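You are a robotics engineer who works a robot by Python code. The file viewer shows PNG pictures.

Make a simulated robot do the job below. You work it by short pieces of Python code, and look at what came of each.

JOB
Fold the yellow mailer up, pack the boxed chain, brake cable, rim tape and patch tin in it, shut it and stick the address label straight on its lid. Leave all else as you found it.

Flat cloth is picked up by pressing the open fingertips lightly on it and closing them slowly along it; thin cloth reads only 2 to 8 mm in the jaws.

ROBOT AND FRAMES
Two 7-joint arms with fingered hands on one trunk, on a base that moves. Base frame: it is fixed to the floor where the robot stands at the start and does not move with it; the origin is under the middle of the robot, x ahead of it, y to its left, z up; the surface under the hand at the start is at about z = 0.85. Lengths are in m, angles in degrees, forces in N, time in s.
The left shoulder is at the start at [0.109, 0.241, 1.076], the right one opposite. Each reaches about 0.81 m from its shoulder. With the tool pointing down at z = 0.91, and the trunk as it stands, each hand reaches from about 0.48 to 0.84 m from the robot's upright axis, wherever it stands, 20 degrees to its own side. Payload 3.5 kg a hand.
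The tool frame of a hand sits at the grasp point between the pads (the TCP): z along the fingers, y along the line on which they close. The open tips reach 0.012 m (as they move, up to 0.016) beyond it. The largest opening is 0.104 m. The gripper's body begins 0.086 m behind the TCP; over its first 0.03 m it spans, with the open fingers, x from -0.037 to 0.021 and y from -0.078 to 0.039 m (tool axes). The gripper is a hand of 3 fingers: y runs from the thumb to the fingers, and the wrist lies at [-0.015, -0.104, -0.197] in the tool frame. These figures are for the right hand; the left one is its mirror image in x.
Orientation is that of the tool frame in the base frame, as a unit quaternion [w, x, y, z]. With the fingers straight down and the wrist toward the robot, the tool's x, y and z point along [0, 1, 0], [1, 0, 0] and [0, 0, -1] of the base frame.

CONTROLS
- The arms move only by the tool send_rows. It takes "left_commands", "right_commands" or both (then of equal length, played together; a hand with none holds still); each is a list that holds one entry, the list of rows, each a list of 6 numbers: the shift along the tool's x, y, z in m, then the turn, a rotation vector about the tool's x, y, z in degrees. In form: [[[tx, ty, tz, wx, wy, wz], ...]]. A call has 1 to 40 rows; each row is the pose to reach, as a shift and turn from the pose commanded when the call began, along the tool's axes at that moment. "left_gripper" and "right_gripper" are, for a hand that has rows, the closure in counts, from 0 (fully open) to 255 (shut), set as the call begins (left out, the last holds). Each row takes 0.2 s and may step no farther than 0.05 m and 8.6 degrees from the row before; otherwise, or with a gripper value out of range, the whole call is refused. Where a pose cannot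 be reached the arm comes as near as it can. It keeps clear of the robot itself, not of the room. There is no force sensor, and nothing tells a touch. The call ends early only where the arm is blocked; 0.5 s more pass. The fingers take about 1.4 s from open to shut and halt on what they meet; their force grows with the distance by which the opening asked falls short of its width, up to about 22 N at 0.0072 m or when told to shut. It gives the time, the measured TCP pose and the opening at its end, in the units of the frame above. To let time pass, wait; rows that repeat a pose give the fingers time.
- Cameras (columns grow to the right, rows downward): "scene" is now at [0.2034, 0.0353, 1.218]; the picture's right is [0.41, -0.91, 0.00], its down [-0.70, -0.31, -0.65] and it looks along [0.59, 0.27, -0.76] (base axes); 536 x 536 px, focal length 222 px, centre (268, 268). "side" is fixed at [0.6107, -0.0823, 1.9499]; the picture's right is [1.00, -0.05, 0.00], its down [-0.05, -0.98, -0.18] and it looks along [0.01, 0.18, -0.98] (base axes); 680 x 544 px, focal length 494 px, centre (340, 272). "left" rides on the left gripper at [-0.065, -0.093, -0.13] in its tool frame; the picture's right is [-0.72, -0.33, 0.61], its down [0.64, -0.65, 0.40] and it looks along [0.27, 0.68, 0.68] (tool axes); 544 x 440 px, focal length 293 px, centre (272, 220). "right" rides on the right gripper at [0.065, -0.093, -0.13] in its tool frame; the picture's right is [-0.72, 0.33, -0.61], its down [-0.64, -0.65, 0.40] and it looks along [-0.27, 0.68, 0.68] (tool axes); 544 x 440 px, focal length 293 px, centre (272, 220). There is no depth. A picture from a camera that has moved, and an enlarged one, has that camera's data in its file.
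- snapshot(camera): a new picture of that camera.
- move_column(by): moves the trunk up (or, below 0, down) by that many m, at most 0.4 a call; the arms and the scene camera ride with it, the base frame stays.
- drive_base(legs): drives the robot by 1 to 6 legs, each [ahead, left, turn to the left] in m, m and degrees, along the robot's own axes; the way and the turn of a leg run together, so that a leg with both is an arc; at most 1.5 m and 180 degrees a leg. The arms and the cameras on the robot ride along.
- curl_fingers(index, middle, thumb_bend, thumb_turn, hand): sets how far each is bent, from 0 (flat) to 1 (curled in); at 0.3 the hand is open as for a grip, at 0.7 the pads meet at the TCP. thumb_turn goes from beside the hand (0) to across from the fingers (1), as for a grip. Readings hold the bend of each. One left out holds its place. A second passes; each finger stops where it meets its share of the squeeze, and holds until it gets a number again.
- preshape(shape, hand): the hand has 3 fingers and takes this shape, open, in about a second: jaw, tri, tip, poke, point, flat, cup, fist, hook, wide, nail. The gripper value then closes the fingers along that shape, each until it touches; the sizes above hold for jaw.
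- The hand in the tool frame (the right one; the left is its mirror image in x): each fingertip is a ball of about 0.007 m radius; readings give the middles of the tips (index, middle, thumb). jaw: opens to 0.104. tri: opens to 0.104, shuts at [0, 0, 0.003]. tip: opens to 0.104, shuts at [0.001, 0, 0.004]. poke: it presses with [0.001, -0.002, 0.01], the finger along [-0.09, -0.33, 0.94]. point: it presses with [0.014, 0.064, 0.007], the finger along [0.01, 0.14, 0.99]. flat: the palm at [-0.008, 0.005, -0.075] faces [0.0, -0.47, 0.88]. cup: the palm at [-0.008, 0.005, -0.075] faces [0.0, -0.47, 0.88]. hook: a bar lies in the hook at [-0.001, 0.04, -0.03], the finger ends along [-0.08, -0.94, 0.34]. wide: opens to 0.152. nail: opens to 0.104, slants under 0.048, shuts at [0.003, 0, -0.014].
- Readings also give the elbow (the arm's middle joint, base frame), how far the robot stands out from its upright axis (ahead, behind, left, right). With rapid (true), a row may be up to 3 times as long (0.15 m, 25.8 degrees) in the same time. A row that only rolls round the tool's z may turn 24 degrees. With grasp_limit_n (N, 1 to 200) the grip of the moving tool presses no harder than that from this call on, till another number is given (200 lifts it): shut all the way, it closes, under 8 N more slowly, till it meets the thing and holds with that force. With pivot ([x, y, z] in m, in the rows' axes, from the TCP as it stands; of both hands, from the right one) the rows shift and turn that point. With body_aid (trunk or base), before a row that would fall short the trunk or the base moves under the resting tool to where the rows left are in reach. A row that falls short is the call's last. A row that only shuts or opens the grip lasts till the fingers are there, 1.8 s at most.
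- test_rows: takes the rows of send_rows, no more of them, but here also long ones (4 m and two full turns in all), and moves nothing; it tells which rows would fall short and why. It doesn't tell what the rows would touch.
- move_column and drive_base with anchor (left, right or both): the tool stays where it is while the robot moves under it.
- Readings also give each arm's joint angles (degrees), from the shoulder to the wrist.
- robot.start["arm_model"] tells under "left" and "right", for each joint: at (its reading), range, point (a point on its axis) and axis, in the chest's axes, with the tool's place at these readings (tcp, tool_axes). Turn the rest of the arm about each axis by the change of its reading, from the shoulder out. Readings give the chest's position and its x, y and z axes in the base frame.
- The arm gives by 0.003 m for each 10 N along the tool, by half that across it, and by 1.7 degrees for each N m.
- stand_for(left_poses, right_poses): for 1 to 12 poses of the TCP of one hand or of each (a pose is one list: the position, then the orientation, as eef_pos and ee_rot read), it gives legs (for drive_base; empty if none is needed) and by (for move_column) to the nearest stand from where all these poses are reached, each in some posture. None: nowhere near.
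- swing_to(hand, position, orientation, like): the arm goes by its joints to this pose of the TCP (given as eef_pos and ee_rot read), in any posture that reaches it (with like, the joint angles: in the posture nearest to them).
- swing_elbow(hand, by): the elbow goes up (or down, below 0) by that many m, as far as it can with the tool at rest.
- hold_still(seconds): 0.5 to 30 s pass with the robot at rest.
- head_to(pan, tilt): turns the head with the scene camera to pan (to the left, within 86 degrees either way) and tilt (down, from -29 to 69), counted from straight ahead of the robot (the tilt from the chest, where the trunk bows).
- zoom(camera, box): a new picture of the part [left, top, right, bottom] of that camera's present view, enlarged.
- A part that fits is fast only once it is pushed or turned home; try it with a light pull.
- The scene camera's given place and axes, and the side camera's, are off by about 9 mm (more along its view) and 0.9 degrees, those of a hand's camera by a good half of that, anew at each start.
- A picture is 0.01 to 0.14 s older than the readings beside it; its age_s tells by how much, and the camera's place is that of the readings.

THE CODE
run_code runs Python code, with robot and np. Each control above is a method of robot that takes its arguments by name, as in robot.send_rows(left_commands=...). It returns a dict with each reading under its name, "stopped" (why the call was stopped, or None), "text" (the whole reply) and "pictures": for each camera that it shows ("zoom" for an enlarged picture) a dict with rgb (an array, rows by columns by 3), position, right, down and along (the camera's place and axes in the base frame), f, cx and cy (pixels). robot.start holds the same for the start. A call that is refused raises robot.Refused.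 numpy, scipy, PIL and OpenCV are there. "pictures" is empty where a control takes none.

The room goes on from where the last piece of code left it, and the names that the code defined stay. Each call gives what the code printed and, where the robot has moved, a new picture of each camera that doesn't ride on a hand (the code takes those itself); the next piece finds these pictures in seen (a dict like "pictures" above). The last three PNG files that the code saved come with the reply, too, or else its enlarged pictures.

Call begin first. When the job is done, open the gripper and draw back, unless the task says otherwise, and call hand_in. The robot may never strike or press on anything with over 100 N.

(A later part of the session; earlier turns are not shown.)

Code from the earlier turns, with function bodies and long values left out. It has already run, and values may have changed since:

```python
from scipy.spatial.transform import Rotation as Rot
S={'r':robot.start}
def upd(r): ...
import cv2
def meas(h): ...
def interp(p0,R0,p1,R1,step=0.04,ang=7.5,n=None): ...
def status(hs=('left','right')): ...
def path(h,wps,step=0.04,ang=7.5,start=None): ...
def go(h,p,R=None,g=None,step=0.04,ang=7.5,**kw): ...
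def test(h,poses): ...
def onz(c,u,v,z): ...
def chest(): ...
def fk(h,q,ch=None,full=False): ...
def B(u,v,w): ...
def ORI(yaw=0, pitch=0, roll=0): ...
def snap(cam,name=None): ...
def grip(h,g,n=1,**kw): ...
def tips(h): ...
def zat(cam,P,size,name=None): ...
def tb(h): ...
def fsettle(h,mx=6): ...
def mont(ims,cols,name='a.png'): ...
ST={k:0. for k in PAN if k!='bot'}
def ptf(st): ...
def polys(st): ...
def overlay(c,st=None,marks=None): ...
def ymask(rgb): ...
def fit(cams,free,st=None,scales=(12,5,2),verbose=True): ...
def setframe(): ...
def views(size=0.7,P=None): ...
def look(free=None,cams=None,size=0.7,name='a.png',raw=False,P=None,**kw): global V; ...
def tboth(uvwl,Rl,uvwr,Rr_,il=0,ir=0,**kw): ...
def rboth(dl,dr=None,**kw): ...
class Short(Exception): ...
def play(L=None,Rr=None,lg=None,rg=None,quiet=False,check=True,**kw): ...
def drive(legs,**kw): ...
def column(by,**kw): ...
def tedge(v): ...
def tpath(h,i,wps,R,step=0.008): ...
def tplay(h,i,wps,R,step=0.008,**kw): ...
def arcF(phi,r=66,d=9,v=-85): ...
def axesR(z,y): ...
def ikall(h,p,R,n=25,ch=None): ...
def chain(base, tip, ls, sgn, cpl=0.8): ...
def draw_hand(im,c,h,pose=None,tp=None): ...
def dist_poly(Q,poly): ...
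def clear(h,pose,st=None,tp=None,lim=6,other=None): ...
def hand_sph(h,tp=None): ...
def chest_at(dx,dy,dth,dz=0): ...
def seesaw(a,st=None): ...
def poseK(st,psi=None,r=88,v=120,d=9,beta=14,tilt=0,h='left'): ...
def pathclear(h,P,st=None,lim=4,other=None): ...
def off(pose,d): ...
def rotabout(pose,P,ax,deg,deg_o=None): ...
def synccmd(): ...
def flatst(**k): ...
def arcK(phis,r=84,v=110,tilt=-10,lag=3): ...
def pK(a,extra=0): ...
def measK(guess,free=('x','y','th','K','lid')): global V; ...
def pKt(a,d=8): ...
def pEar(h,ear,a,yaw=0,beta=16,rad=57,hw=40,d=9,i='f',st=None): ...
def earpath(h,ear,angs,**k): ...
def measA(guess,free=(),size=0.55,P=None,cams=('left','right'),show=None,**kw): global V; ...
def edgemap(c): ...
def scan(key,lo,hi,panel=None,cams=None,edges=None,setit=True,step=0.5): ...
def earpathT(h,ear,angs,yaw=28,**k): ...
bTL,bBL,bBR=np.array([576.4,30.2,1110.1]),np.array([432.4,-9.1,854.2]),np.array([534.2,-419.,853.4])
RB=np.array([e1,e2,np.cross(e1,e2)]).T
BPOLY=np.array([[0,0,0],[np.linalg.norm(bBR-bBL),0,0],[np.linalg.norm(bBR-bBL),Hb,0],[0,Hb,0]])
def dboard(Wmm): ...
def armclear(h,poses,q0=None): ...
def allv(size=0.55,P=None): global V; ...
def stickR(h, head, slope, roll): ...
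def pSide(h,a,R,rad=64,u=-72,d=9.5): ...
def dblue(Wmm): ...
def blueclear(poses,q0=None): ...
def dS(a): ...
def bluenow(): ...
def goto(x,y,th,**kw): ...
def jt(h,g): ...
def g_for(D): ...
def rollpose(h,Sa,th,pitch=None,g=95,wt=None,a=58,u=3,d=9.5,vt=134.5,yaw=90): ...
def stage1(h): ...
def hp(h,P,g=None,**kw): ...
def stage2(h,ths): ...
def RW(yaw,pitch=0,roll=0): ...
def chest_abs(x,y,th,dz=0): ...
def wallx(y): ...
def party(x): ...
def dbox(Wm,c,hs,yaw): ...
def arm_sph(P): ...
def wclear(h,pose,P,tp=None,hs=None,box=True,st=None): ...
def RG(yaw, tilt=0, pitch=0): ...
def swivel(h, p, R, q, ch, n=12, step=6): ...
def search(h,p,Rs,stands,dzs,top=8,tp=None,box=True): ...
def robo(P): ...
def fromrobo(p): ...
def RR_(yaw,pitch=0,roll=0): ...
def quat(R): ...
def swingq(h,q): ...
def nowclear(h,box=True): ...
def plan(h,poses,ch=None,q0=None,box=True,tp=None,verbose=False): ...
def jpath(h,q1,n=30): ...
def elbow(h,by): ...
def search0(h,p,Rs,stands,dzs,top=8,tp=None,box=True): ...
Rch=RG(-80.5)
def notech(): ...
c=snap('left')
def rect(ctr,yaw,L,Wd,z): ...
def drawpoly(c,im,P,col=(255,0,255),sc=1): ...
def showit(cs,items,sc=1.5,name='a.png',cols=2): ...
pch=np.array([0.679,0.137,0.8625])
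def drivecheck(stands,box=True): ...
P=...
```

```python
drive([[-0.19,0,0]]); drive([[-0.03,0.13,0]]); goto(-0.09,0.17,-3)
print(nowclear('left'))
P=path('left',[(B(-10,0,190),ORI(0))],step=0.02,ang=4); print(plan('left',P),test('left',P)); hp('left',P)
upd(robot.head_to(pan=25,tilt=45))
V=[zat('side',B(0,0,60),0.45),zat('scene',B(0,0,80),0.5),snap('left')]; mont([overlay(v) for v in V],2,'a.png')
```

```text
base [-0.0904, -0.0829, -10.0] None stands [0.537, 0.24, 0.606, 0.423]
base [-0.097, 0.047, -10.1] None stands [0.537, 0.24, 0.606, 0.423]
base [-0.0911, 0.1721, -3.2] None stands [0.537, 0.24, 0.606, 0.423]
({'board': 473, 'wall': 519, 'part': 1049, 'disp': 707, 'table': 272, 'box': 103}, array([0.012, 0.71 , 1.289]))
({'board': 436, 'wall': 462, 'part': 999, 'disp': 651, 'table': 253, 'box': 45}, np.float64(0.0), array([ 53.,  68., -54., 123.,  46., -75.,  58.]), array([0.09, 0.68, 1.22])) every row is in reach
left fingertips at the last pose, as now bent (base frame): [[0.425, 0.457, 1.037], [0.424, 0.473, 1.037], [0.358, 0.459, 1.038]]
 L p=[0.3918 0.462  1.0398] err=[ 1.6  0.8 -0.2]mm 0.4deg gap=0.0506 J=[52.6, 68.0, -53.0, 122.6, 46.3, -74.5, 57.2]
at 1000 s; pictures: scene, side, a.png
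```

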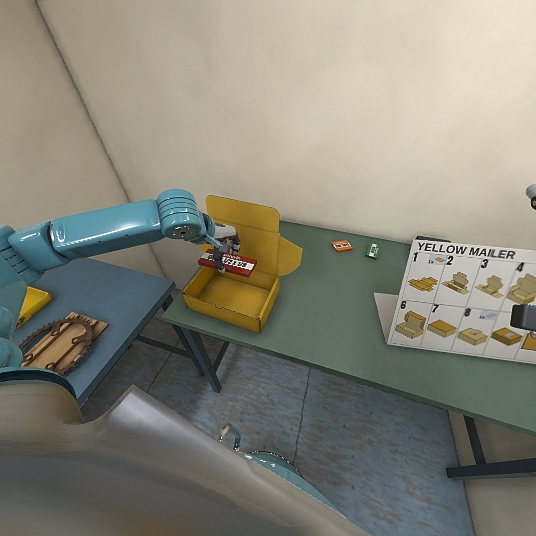

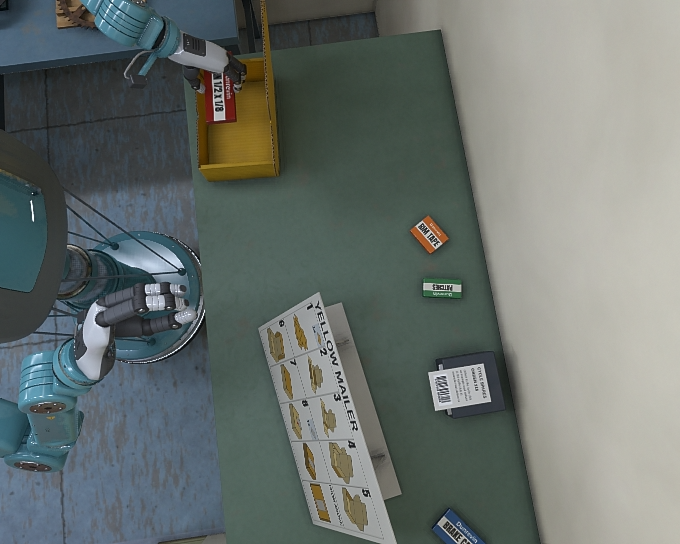

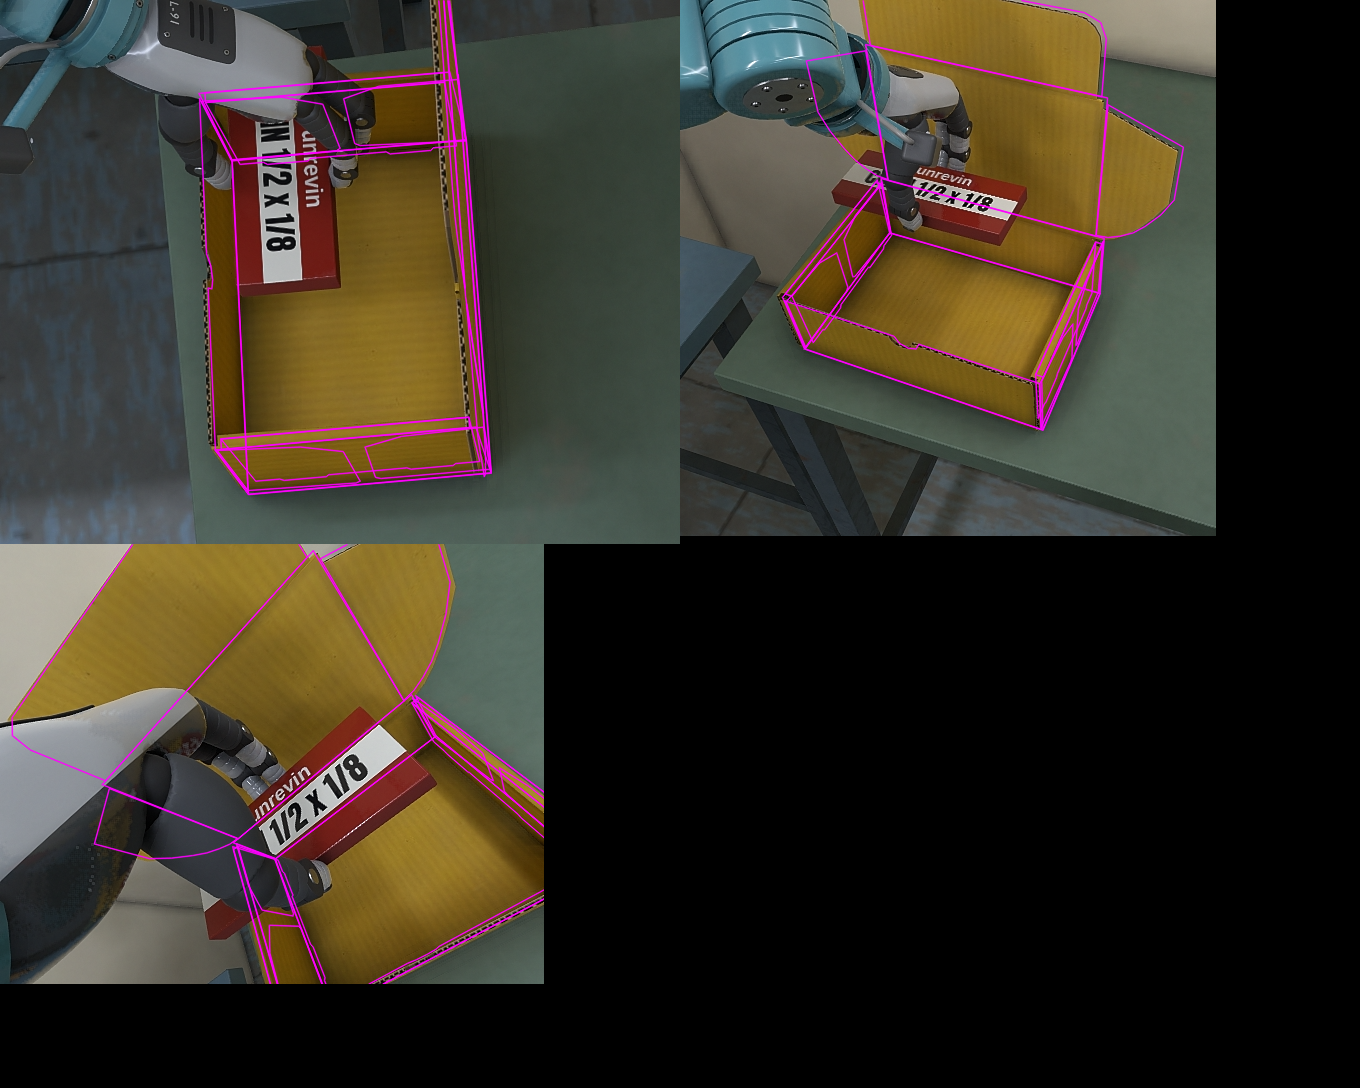

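```python
ST.update(x=398,y=463.5); setframe()
P=path('left',[(B(5,0,110),ORI(0)),(B(15,0,40),ORI(0))],step=0.015)+interp(B(15,0,40),ORI(0),B(15,0,15.3),ORI(0),0.004,3)
print(plan('left',P),pathclear('left',P,lim=15),blueclear(P))
hp('left',P); print(tb('left'))
grip('left',95,2); fsettle('left'); status(['left']); print(tb('left'))
go('left',B(10,0,60),ORI(0),step=0.01)
V=[zat('side',B(0,0,60),0.45),zat('scene',B(0,0,80),0.5),snap('left')]; mont([v['rgb'] for v in V],2,'a.png')
```

```text
({'board': 405, 'wall': 439, 'part': 999, 'disp': 630, 'table': 78, 'box': 8}, np.float64(0.0), array([ 38.,  56., -61., 100.,  26., -53.,  61.]), array([0.1 , 0.64, 1.14])) {'mid1-K': 8.3, 'mid2-K': 8.8, 'mid1-lid': 12.1, 'mid2-lid': 12.6, 'idx1-K': 12.9, 'idx2-K': 13.4, 'idx3-bot': 2.6, 'mid3-bot': 1.3, 'th3-bot': 2.8, 'mid3-table': 3.3, 'idx3-table': 4.6, 'th3-table': 4.8, 'idx2-bot': 14.8, 'mid2-bot': 11.7, 'mid3-K': 14.9, 'mid2-table': 13.6} ('blue', 229, array([ 38.,  56., -61., 100.,  26., -53.,  61.]))
 L p=[0.4143 0.4629 0.8654] err=[ 1.3 -1.3  0.1]mm 0.2deg gap=0.0506 J=[38.3, 56.2, -61.0, 100.4, 26.0, -53.1, 60.0]
[[ 49.1  -7.7  12.4]
 [ 49.   10.3  12.2]
 [-17.3  -2.   12.5]]
 L p=[0.4112 0.4638 0.8659] err=[-1.8 -0.4  0.6]mm 0.2deg gap=0.0659 J=[38.1, 56.3, -60.9, 100.5, 25.9, -53.2, 60.1]
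[[ 53.4  -5.9  11.8]
 [ 53.5  10.3  11.7]
 [-27.4  -0.   12.4]]
 L p=[0.4066 0.4642 0.9112] err=[-1.4  0.3  1.2]mm 0.2deg gap=0.0659 J=[40.4, 60.2, -58.8, 108.0, 30.3, -58.8, 59.3]
at 1007 s; pictures: scene, side, a.png
```

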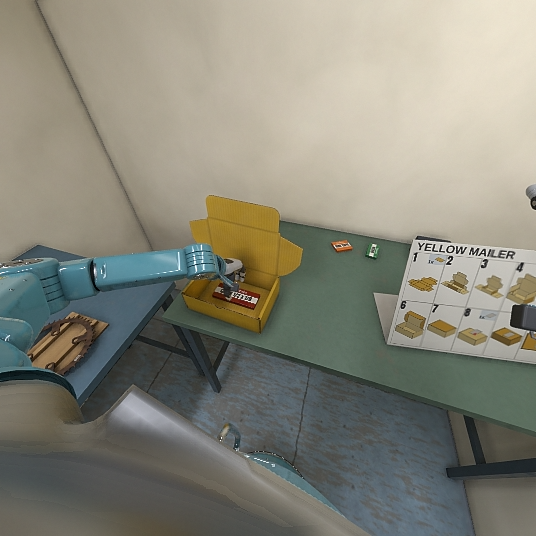

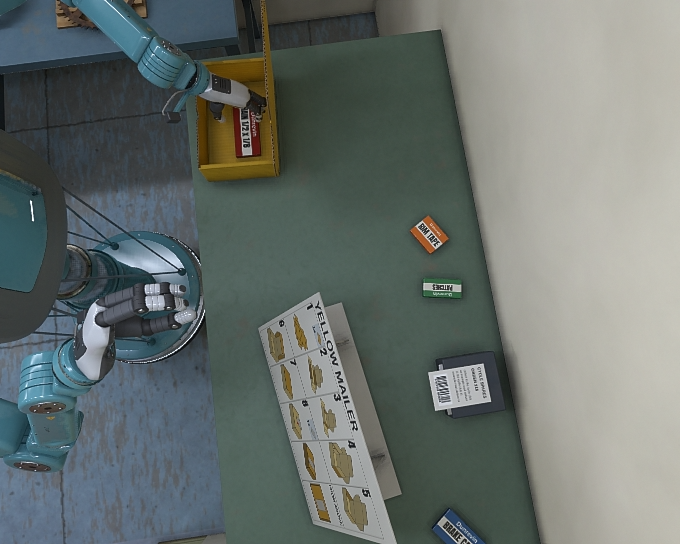

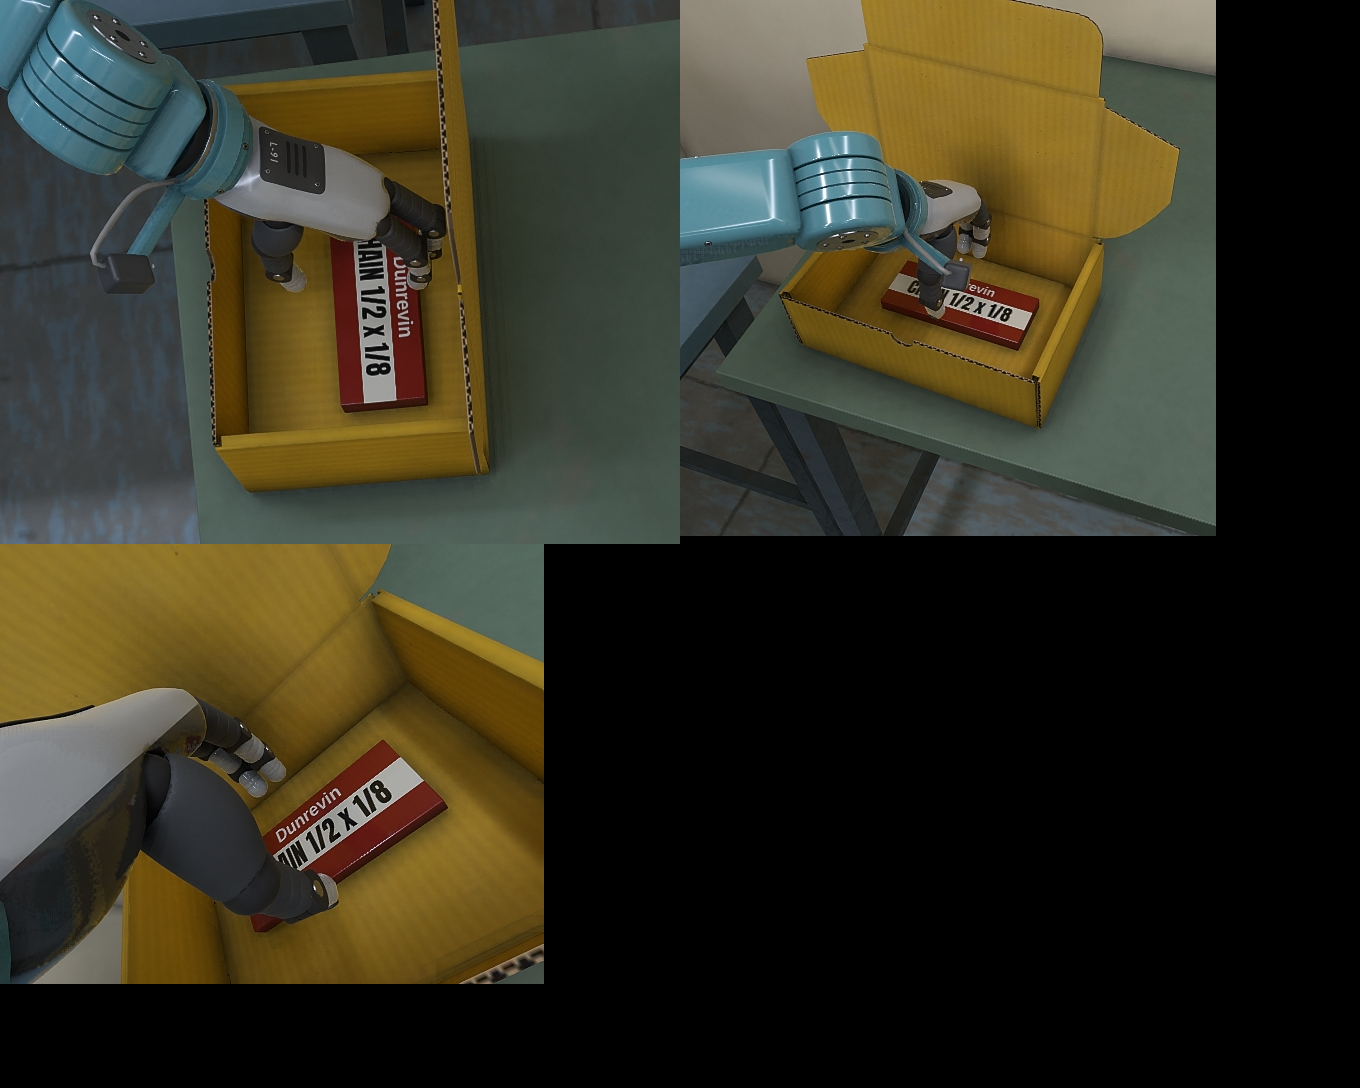

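```python
grip('left',225,3,grasp_limit_n=200); fsettle('left'); print(tips('left')-meas('left')[0])
P=path('left',[(B(-40,-2,40),ORI(0,5)),(B(-40,-2,15.5),ORI(0,5))],step=0.008); print(pathclear('left',P,lim=10))
hp('left',P); print(tb('left'))
go('left',B(-6,-2,15.5),ORI(0,5),step=0.004); print(tb('left'))
go('left',B(-15,-2,18),ORI(0,5),step=0.005)
go('left',B(-15,-2,130),ORI(0,0),step=0.03)
V=[zat('side',B(0,0,60),0.45),zat('scene',B(0,0,80),0.5),snap('left')]; mont([overlay(v) for v in V],2,'a.png')
```

```text
[[ 0.0129 -0.0057 -0.0037]
 [ 0.0124  0.0114 -0.0045]
 [-0.0153 -0.001  -0.0027]]
{'th1-F': -8.7, 'th2-F': -6.4, 'th3-F': 5.3, 'idx3-bot': 3.4, 'mid3-bot': 2.7, 'th3-bot': 2.0, 'idx3-table': 5.4, 'mid3-table': 4.6, 'th3-table': 4.0}
 L p=[0.3581 0.459  0.8706] err=[-0.  -0.8  5.1]mm 0.2deg gap=0.0148 J=[28.5, 63.1, -60.7, 114.4, 10.5, -54.4, 74.3]
[[-27.2  -9.   18. ]
 [-30.1   9.2  19.2]
 [-53.4  -2.7  17.7]]
 L p=[0.3902 0.4607 0.8695] err=[-1.9 -0.5  4. ]mm 0.3deg gap=0.0104 J=[32.4, 59.5, -60.3, 107.9, 14.3, -52.7, 69.5]
[[  5.7  -8.4  16.5]
 [  7.3   8.6  16.4]
 [-21.1  -2.3  15.3]]
 L p=[0.3836 0.4605 0.8702] err=[ 0.5 -0.4  2.2]mm 0.3deg gap=0.0142 J=[31.6, 60.4, -60.1, 109.5, 14.2, -53.2, 70.1]
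 L p=[0.3829 0.4621 0.9827] err=[-0.2  1.2  2.7]mm 0.2deg gap=0.0131 J=[44.7, 67.2, -55.9, 120.8, 37.3, -67.6, 60.8]
at 1016 s; pictures: scene, side, a.png
```

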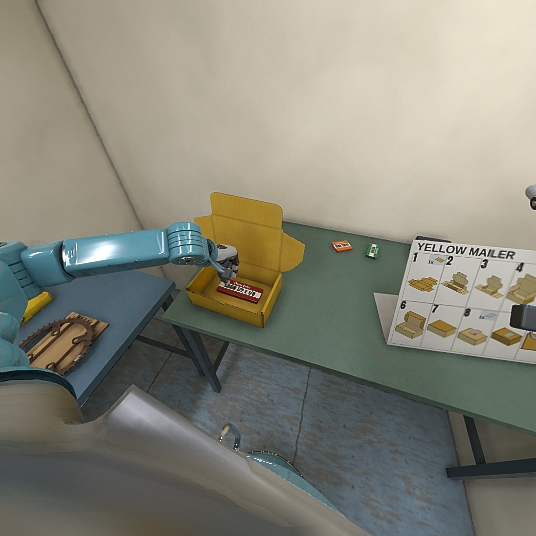

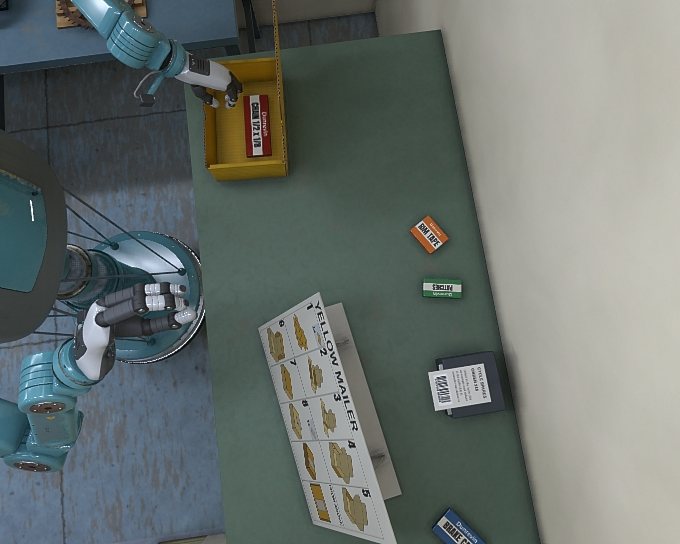

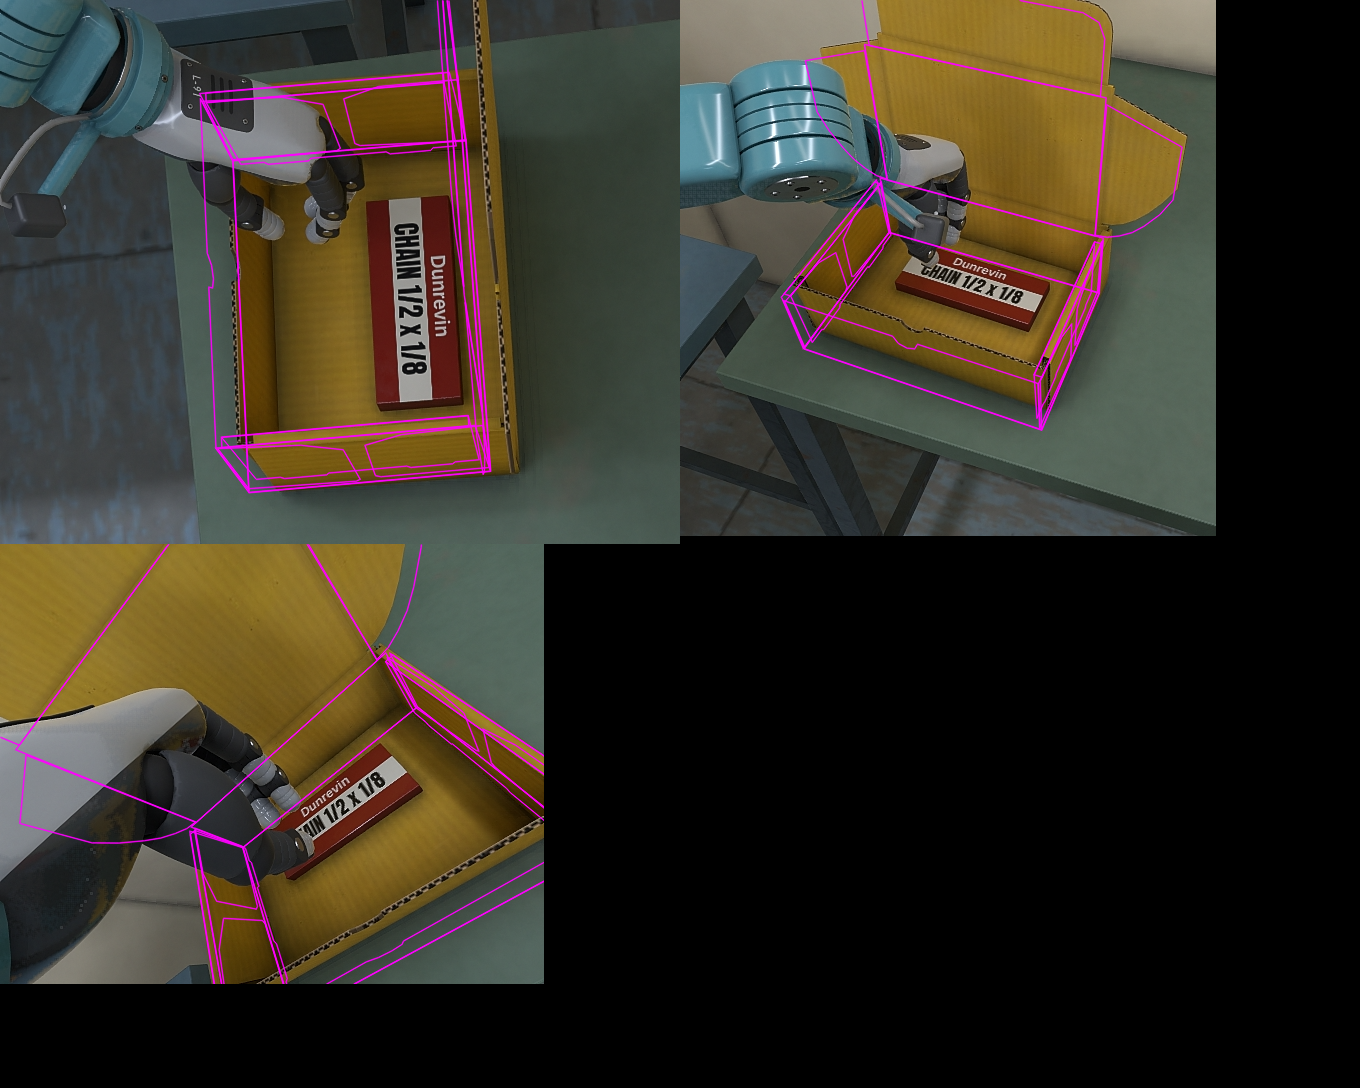

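```python
ST['x']=418; setframe()
go('left',B(-70,30,230),ORI(-15),g=0)
V=[zat('side',B(0,0,60),0.45),zat('scene',B(0,0,80),0.55),snap('left')]; ST.update(fit(V,['x','y','th','K','lid'])); setframe(); mont([overlay(v) for v in V],2,'a.png')
print(ST)
def chest_abs(x,y,th,dz=0):
    c,R=chest(); z=c[2]+dz; zs_=[1.2363,1.294,1.334,1.40]; ah=np.interp(z,[1.08]+zs_,[0.085,0.037,0.025,0.020,0.016]); ti=np.interp(z,[1.08]+zs_,[14,6.03,3.86,2.8,1.8])
    Rz=Rot.from_euler('z',th,degrees=True).as_matrix()
    return (np.array([x,y,0])+Rz@[ah,0,z],Rz@Rot.from_euler('y',ti,degrees=True).as_matrix())
print(chest_abs(*S['r']['robot x, y, heading']),chest())
pcb=np.array([0.834,-0.455,0.8625])
stands=[(x,y,th) for x in (0.10,0.14) for y in (-0.16,-0.2,-0.24,-0.28) for th in (0,8,16,24)]
o=search0('right',pcb,{t:RG(44,t) for t in (-15,-25)},stands,[-0.08,-0.04,0.0],top=10,tp=jt('right',60),box=False)
```

```text
L p=[0.3481 0.491  1.0807] err=[1.3 0.6 0.7]mm 0.2deg gap=0.1023 J=[50.9, 84.7, -48.1, 128.2, 64.9, -60.9, 38.0]
{'x': 417.6, 'y': 463.9, 'th': 1.7, 'K': 88.6, 'lid': -2.7} inl 0.49
{'F': 89.5, 'K': 88.57476174211645, 'lid': -2.716550772141723, 'tuck': 0.0, 'eFL': 90, 'eKL': 90, 'SL': 90, 'spL': 90, 'IL': 90, 'dL': 1.4390134509055785, 'eFR': 88.5, 'eKR': 88.5, 'SR': 90, 'spR': 90, 'IR': 90, 'dR': 0.0, 'x': 417.56291295216005, 'y': 463.87471218517055, 'th': 1.6612353412314607, 'pit': 0, 'rol': -0.16242143731731523, 'z': 852}
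(array([-0.0662,  0.1708,  1.2945]), array([[ 0.9962,  0.0558,  0.067 ],
       [-0.0557,  0.9984, -0.0037],
       [-0.0671,  0.    ,  0.9977]])) (array([-0.0649,  0.171 ,  1.2945]), array([[ 0.9963,  0.052 ,  0.0679],
       [-0.0519,  0.9986, -0.0035],
       [-0.068 , -0.    ,  0.9977]]))
64 -15 (0.14, -0.16, 0) -0.08 {'board': 64, 'wall': 105, 'part': 71, 'disp': 176, 'table': 71} [ 71.  28. -60.  43.  76. -46. -46.] [ 0.46 -0.52  1.1 ]
64 -15 (0.14, -0.16, 8) -0.04 {'board': 66, 'wall': 105, 'part': 64, 'disp': 176, 'table': 71} [ 61.  39. -59.  47.  79. -40. -45.] [ 0.46 -0.53  1.13]
62 -15 (0.14, -0.16, 16) 0.0 {'board': 66, 'wall': 105, 'part': 62, 'disp': 176, 'table': 71} [ 52.  48. -59.  49.  86. -33. -46.] [ 0.47 -0.53  1.16]
61 -15 (0.1, -0.16, 24) -0.04 {'board': 66, 'wall': 105, 'part': 61, 'disp': 176, 'table': 71} [ 50.  60. -54.  53.  89. -36. -45.] [ 0.47 -0.53  1.14]
60 -15 (0.1, -0.2, 8) -0.08 {'board': 66, 'wall': 105, 'part': 60, 'disp': 176, 'table': 71} [ 70.  32. -58.  41.  75. -45. -42.] [ 0.46 -0.53  1.1 ]
58 -15 (0.1, -0.16, 16) -0.08 {'board': 66, 'wall': 105, 'part': 58, 'disp': 176, 'table': 71} [ 61.  51. -54.  53.  80. -44. -42.] [ 0.46 -0.54  1.1 ]
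56 -15 (0.1, -0.2, 24) 0.0 {'board': 66, 'wall': 105, 'part': 56, 'disp': 176, 'table': 71} [ 50.  51. -57.  46.  87. -32. -45.] [ 0.48 -0.54  1.16]
54 -15 (0.1, -0.2, 16) -0.04 {'board': 66, 'wall': 105, 'part': 54, 'disp': 176, 'table': 71} [ 60.  42. -57.  45.  79. -39. -42.] [ 0.47 -0.54  1.13]
46 -25 (0.1, -0.16, 24) -0.04 {'board': 46, 'wall': 106, 'part': 46, 'disp': 172, 'table': 65} [ 49.  64. -60.  65.  67. -27. -23.] [ 0.46 -0.55  1.15]
46 -25 (0.14, -0.16, 8) -0.04 {'board': 46, 'wall': 106, 'part': 46, 'disp': 172, 'table': 65} [ 60.  43. -65.  59.  61. -33. -27.] [ 0.45 -0.55  1.12]
at 1018 s; pictures: scene, side, a.png
```

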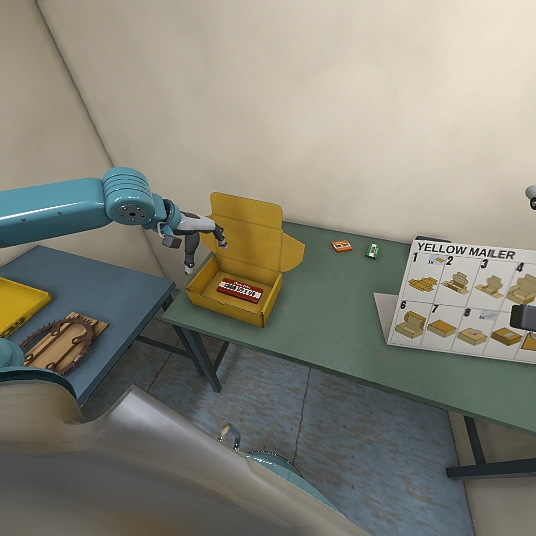

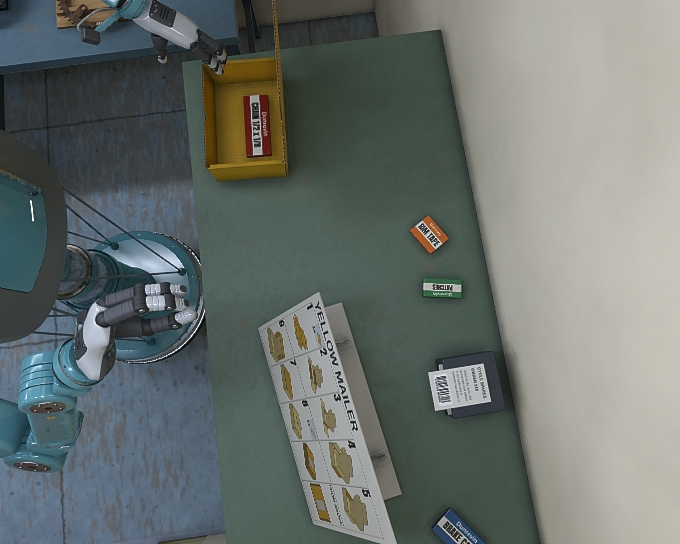

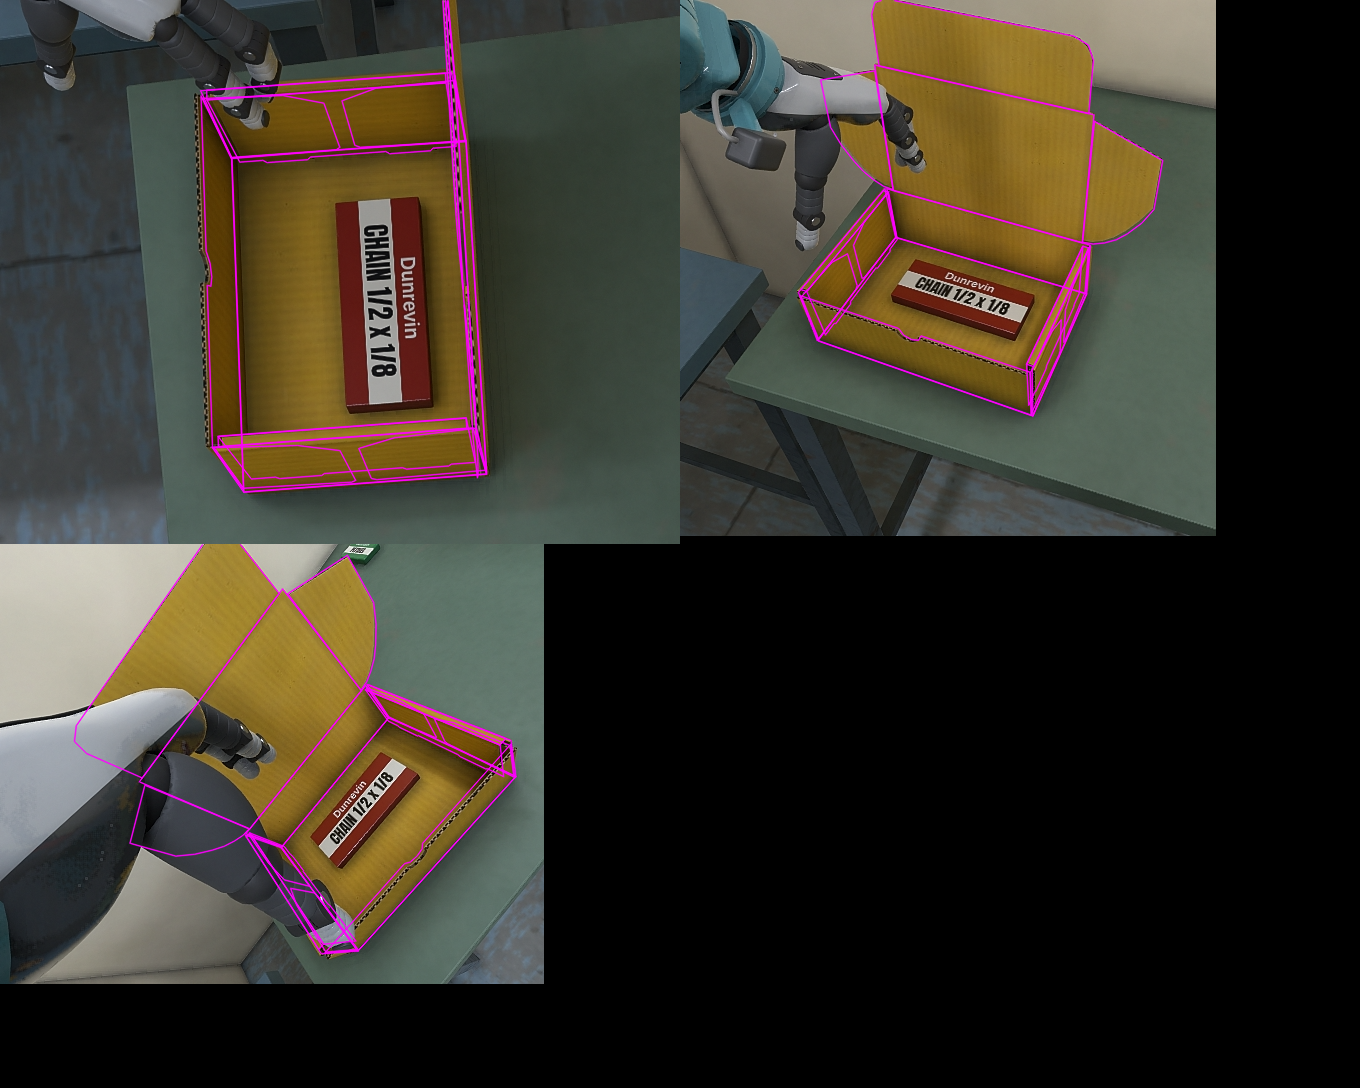

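```python
upd(robot.head_to(pan=0,tilt=45))
go('left',fromrobo([0.42,0.30,1.27]),RR_(-25,35)); print(nowclear('left'))
drive([[-0.08,-0.10,0]]); goto(*S['r']['robot x, y, heading'][:2],10)
TS=(0.13,-0.18,10)
def tostand(pose,ts):
    # the pose now that will be this world pose once the robot stands at ts
    x,y,th=S['r']['robot x, y, heading']; Rz=Rot.from_euler('z',th-ts[2],degrees=True).as_matrix()
    return (Rz@(pose[0]-[ts[0],ts[1],0])+[x,y,0],Rz@pose[1])
Rcb=RG(44,-15)
hi=tostand((pcb+[-0.03,0.03,0.36],RG(35,-15,10)),TS)
P=path('right',[hi],step=0.035,ang=6); print(len(P),plan('right',P),test('right',P))
```

```text
L p=[0.3428 0.4503 1.2707] err=[-2.2  2.   0.7]mm 0.3deg gap=0.1029 J=[62.4, 105.3, -43.3, 137.0, 82.6, -25.2, 26.1]
({'board': 470, 'wall': 517, 'part': 1049, 'disp': 737, 'table': 465, 'box': 181}, array([-0.058,  0.708,  1.341]))
base [-0.1751, 0.0728, -2.8] None stands [0.537, 0.24, 0.609, 0.423]
base [-0.176, 0.0791, 10.0] None stands [0.537, 0.24, 0.608, 0.424]
12 ({'board': 138, 'wall': 424, 'part': 297, 'disp': 384, 'table': 272, 'box': 407}, np.float64(0.1), array([ 71.,  43., -29.,  83.,  55., -82., -14.]), array([ 0.16, -0.31,  1.23])) every row is in reach
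right fingertips at the last pose, as now bent (base frame): [[0.517, -0.145, 1.222], [0.527, -0.16, 1.227], [0.476, -0.184, 1.215]]
at 1024 s; pictures: scene, side
```

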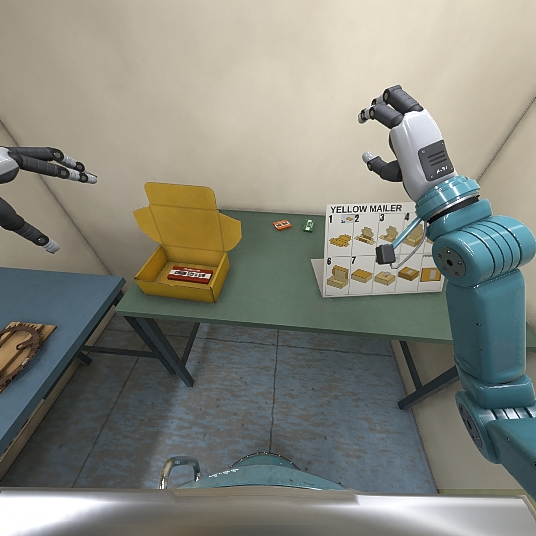

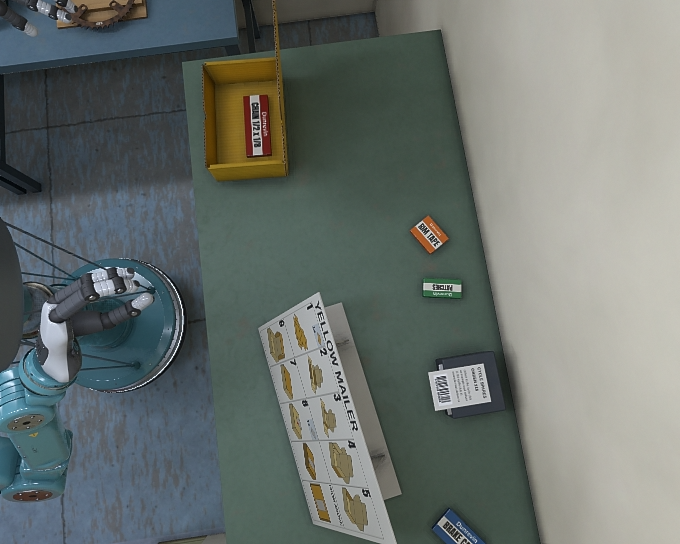

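```python
hp('right',P,g=30); print(nowclear('right'),S['r']['stands out'])
drivecheck([(-0.17,0,10),(-0.15,-0.1,10),(-0.13,-0.17,10),(-0.05,-0.17,10),(0.03,-0.17,10),(0.13,-0.17,10)])
for ts,dz in (((0.13,-0.17,10),-0.04),((0.13,-0.17,10),-0.02),((0.13,-0.19,12),-0.02)):
    ch=chest_abs(*ts,dz); p_,R_=fk('right',np.array(S['r']['right_joint angles'],float),ch)
    Pd=interp(p_,R_,pcb+[0,0,0.15],Rcb,0.04,6)+interp(pcb+[0,0,0.15],Rcb,pcb,Rcb,0.04,6)
    print(plan('right',Pd,ch=ch,q0=S['r']['right_joint angles'],box=False,verbose=dz==-0.04))
```

```text
R p=[ 0.4972 -0.1656  1.2239] err=[-0.8  0.3  1.4]mm 0.1deg gap=0.0926 J=[71.5, 42.9, -28.3, 82.8, 54.9, -82.0, -13.7]
({'board': 130, 'wall': 412, 'part': 320, 'disp': 374, 'table': 356, 'box': 438}, array([ 0.163, -0.307,  1.227])) [0.688, 0.24, 0.608, 0.51]
[-0.17  0.   10.  ] [('left', array([0.19, 0.37, 1.27]), 'box', 306), ('right', array([ 0.5 , -0.24,  1.22]), 'board', 138)]
[-0.15 -0.1  10.  ] [('left', array([0.21, 0.27, 1.27]), 'box', 306), ('right', array([ 0.52, -0.34,  1.22]), 'board', 141)]
[-0.13 -0.17 10.  ] [('left', array([0.23, 0.2 , 1.27]), 'box', 319), ('right', array([ 0.54, -0.41,  1.22]), 'part', 69)]
[-0.05 -0.17 10.  ] [('left', array([0.31, 0.2 , 1.27]), 'box', 266), ('right', array([ 0.62, -0.41,  1.22]), 'part', 60)]
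[ 0.03 -0.17 10.  ] [('left', array([0.39, 0.2 , 1.27]), 'box', 228), ('right', array([ 0.7 , -0.41,  1.22]), 'part', 51)]
[ 0.13 -0.17 10.  ] [('left', array([0.49, 0.2 , 1.27]), 'box', 182), ('right', array([ 0.8 , -0.41,  1.22]), 'part', 40)]
[ 0.814 -0.419  1.138] {'board': 103, 'wall': 117, 'part': 38, 'disp': 240, 'table': 260} [ 69.  43. -29.  81.  56. -79. -17.] [ 0.47 -0.55  1.17] 0.0
[ 0.819 -0.428  1.106] {'board': 87, 'wall': 113, 'part': 37, 'disp': 223, 'table': 251} [ 66.  43. -29.  78.  56. -77. -21.] [ 0.47 -0.56  1.16] 0.0
[ 0.824 -0.437  1.075] {'board': 66, 'wall': 109, 'part': 39, 'disp': 209, 'table': 243} [ 64.  43. -30.  74.  57. -74. -25.] [ 0.46 -0.55  1.15] 0.0
[ 0.829 -0.446  1.044] {'board': 52, 'wall': 105, 'part': 42, 'disp': 199, 'table': 236} [ 63.  42. -30.  70.  58. -71. -30.] [ 0.46 -0.55  1.15] 0.0
[ 0.834 -0.455  1.012] {'board': 49, 'wall': 102, 'part': 48, 'disp': 193, 'table': 221} [ 62.  41. -31.  64.  58. -68. -35.] [ 0.46 -0.55  1.14] 0.1
[ 0.834 -0.455  0.975] {'board': 47, 'wall': 102, 'part': 51, 'disp': 183, 'table': 184} [ 59.  40. -31.  62.  58. -64. -37.] [ 0.46 -0.54  1.13] 0.1
[ 0.834 -0.455  0.938] {'board': 49, 'wall': 102, 'part': 58, 'disp': 176, 'table': 146} [ 56.  39. -31.  59.  58. -59. -40.] [ 0.46 -0.54  1.11] 0.1
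[ 0.834 -0.455  0.9  ] {'board': 56, 'wall': 102, 'part': 67, 'disp': 174, 'table': 109} [ 54.  36. -31.  54.  59. -54. -43.] [ 0.45 -0.53  1.1 ] 0.1
[ 0.834 -0.455  0.862] {'board': 61, 'wall': 102, 'part': 71, 'disp': 174, 'table': 71} [ 53.  34. -31.  47.  60. -49. -48.] [ 0.46 -0.51  1.09] 0.0
({'board': 47, 'wall': 102, 'part': 37, 'disp': 174, 'table': 71}, np.float64(0.1), array([ 53.,  34., -31.,  47.,  60., -49., -48.]), array([ 0.46, -0.51,  1.09]))
({'board': 47, 'wall': 102, 'part': 37, 'disp': 174, 'table': 71}, np.float64(0.2), array([ 54.,  31., -31.,  39.,  62., -46., -54.]), array([ 0.46, -0.5 ,  1.12]))
({'board': 47, 'wall': 102, 'part': 25, 'disp': 174, 'table': 71}, np.float64(0.1), array([ 50.,  33., -32.,  46.,  59., -46., -47.]), array([ 0.46, -0.52,  1.11]))
at 1027 s; pictures: scene, side
```

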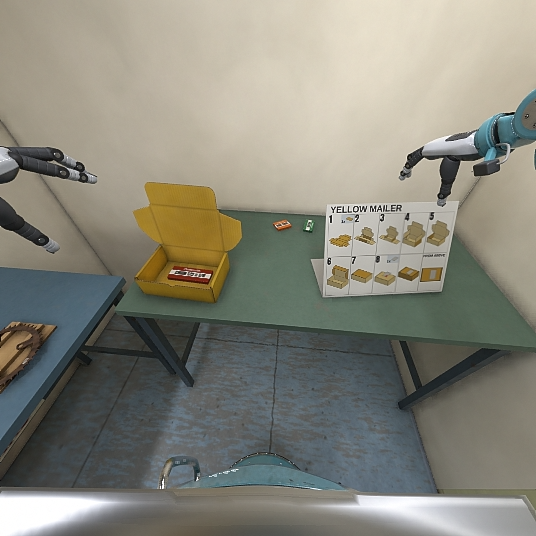

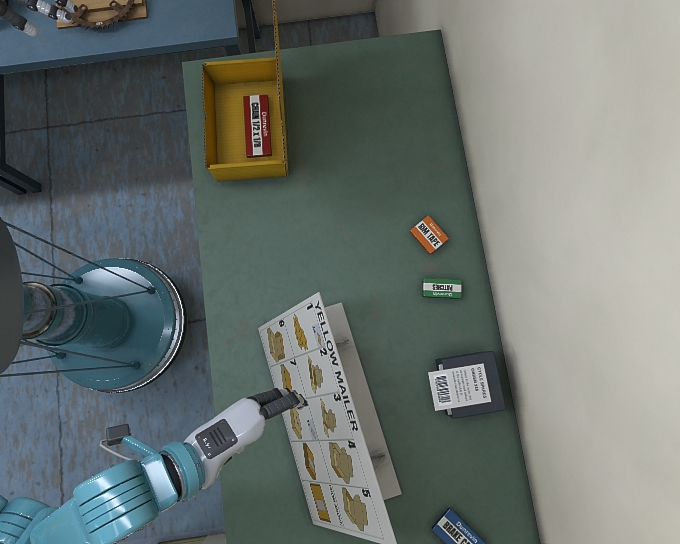

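```python
goto(-0.10,-0.10,10)
upd(robot.head_to(pan=-30,tilt=45)); c=snap('scene'); im=cv2.resize(c['rgb'],None,fx=2,fy=2,interpolation=cv2.INTER_CUBIC)
drawpoly(c,im,[np.array([x,party(x),0]) for x in (0.1,0.4,0.8)],sc=2)
drawpoly(c,im,[np.array([x,party(x),z]) for x,z in ((1.012,0.85),(1.012,1.3))],sc=2)
drawpoly(c,im,(BPOLY@RB.T+bBL)/1000,sc=2)
c2=snap('right'); im2=c2['rgb'].copy(); drawpoly(c2,im2,(BPOLY@RB.T+bBL)/1000)
mont([im,im2],2,'a.png')
```

```text
base [-0.0995, -0.1017, 9.8] None stands [0.687, 0.24, 0.609, 0.509]
at 1030 s; pictures: scene, side
```

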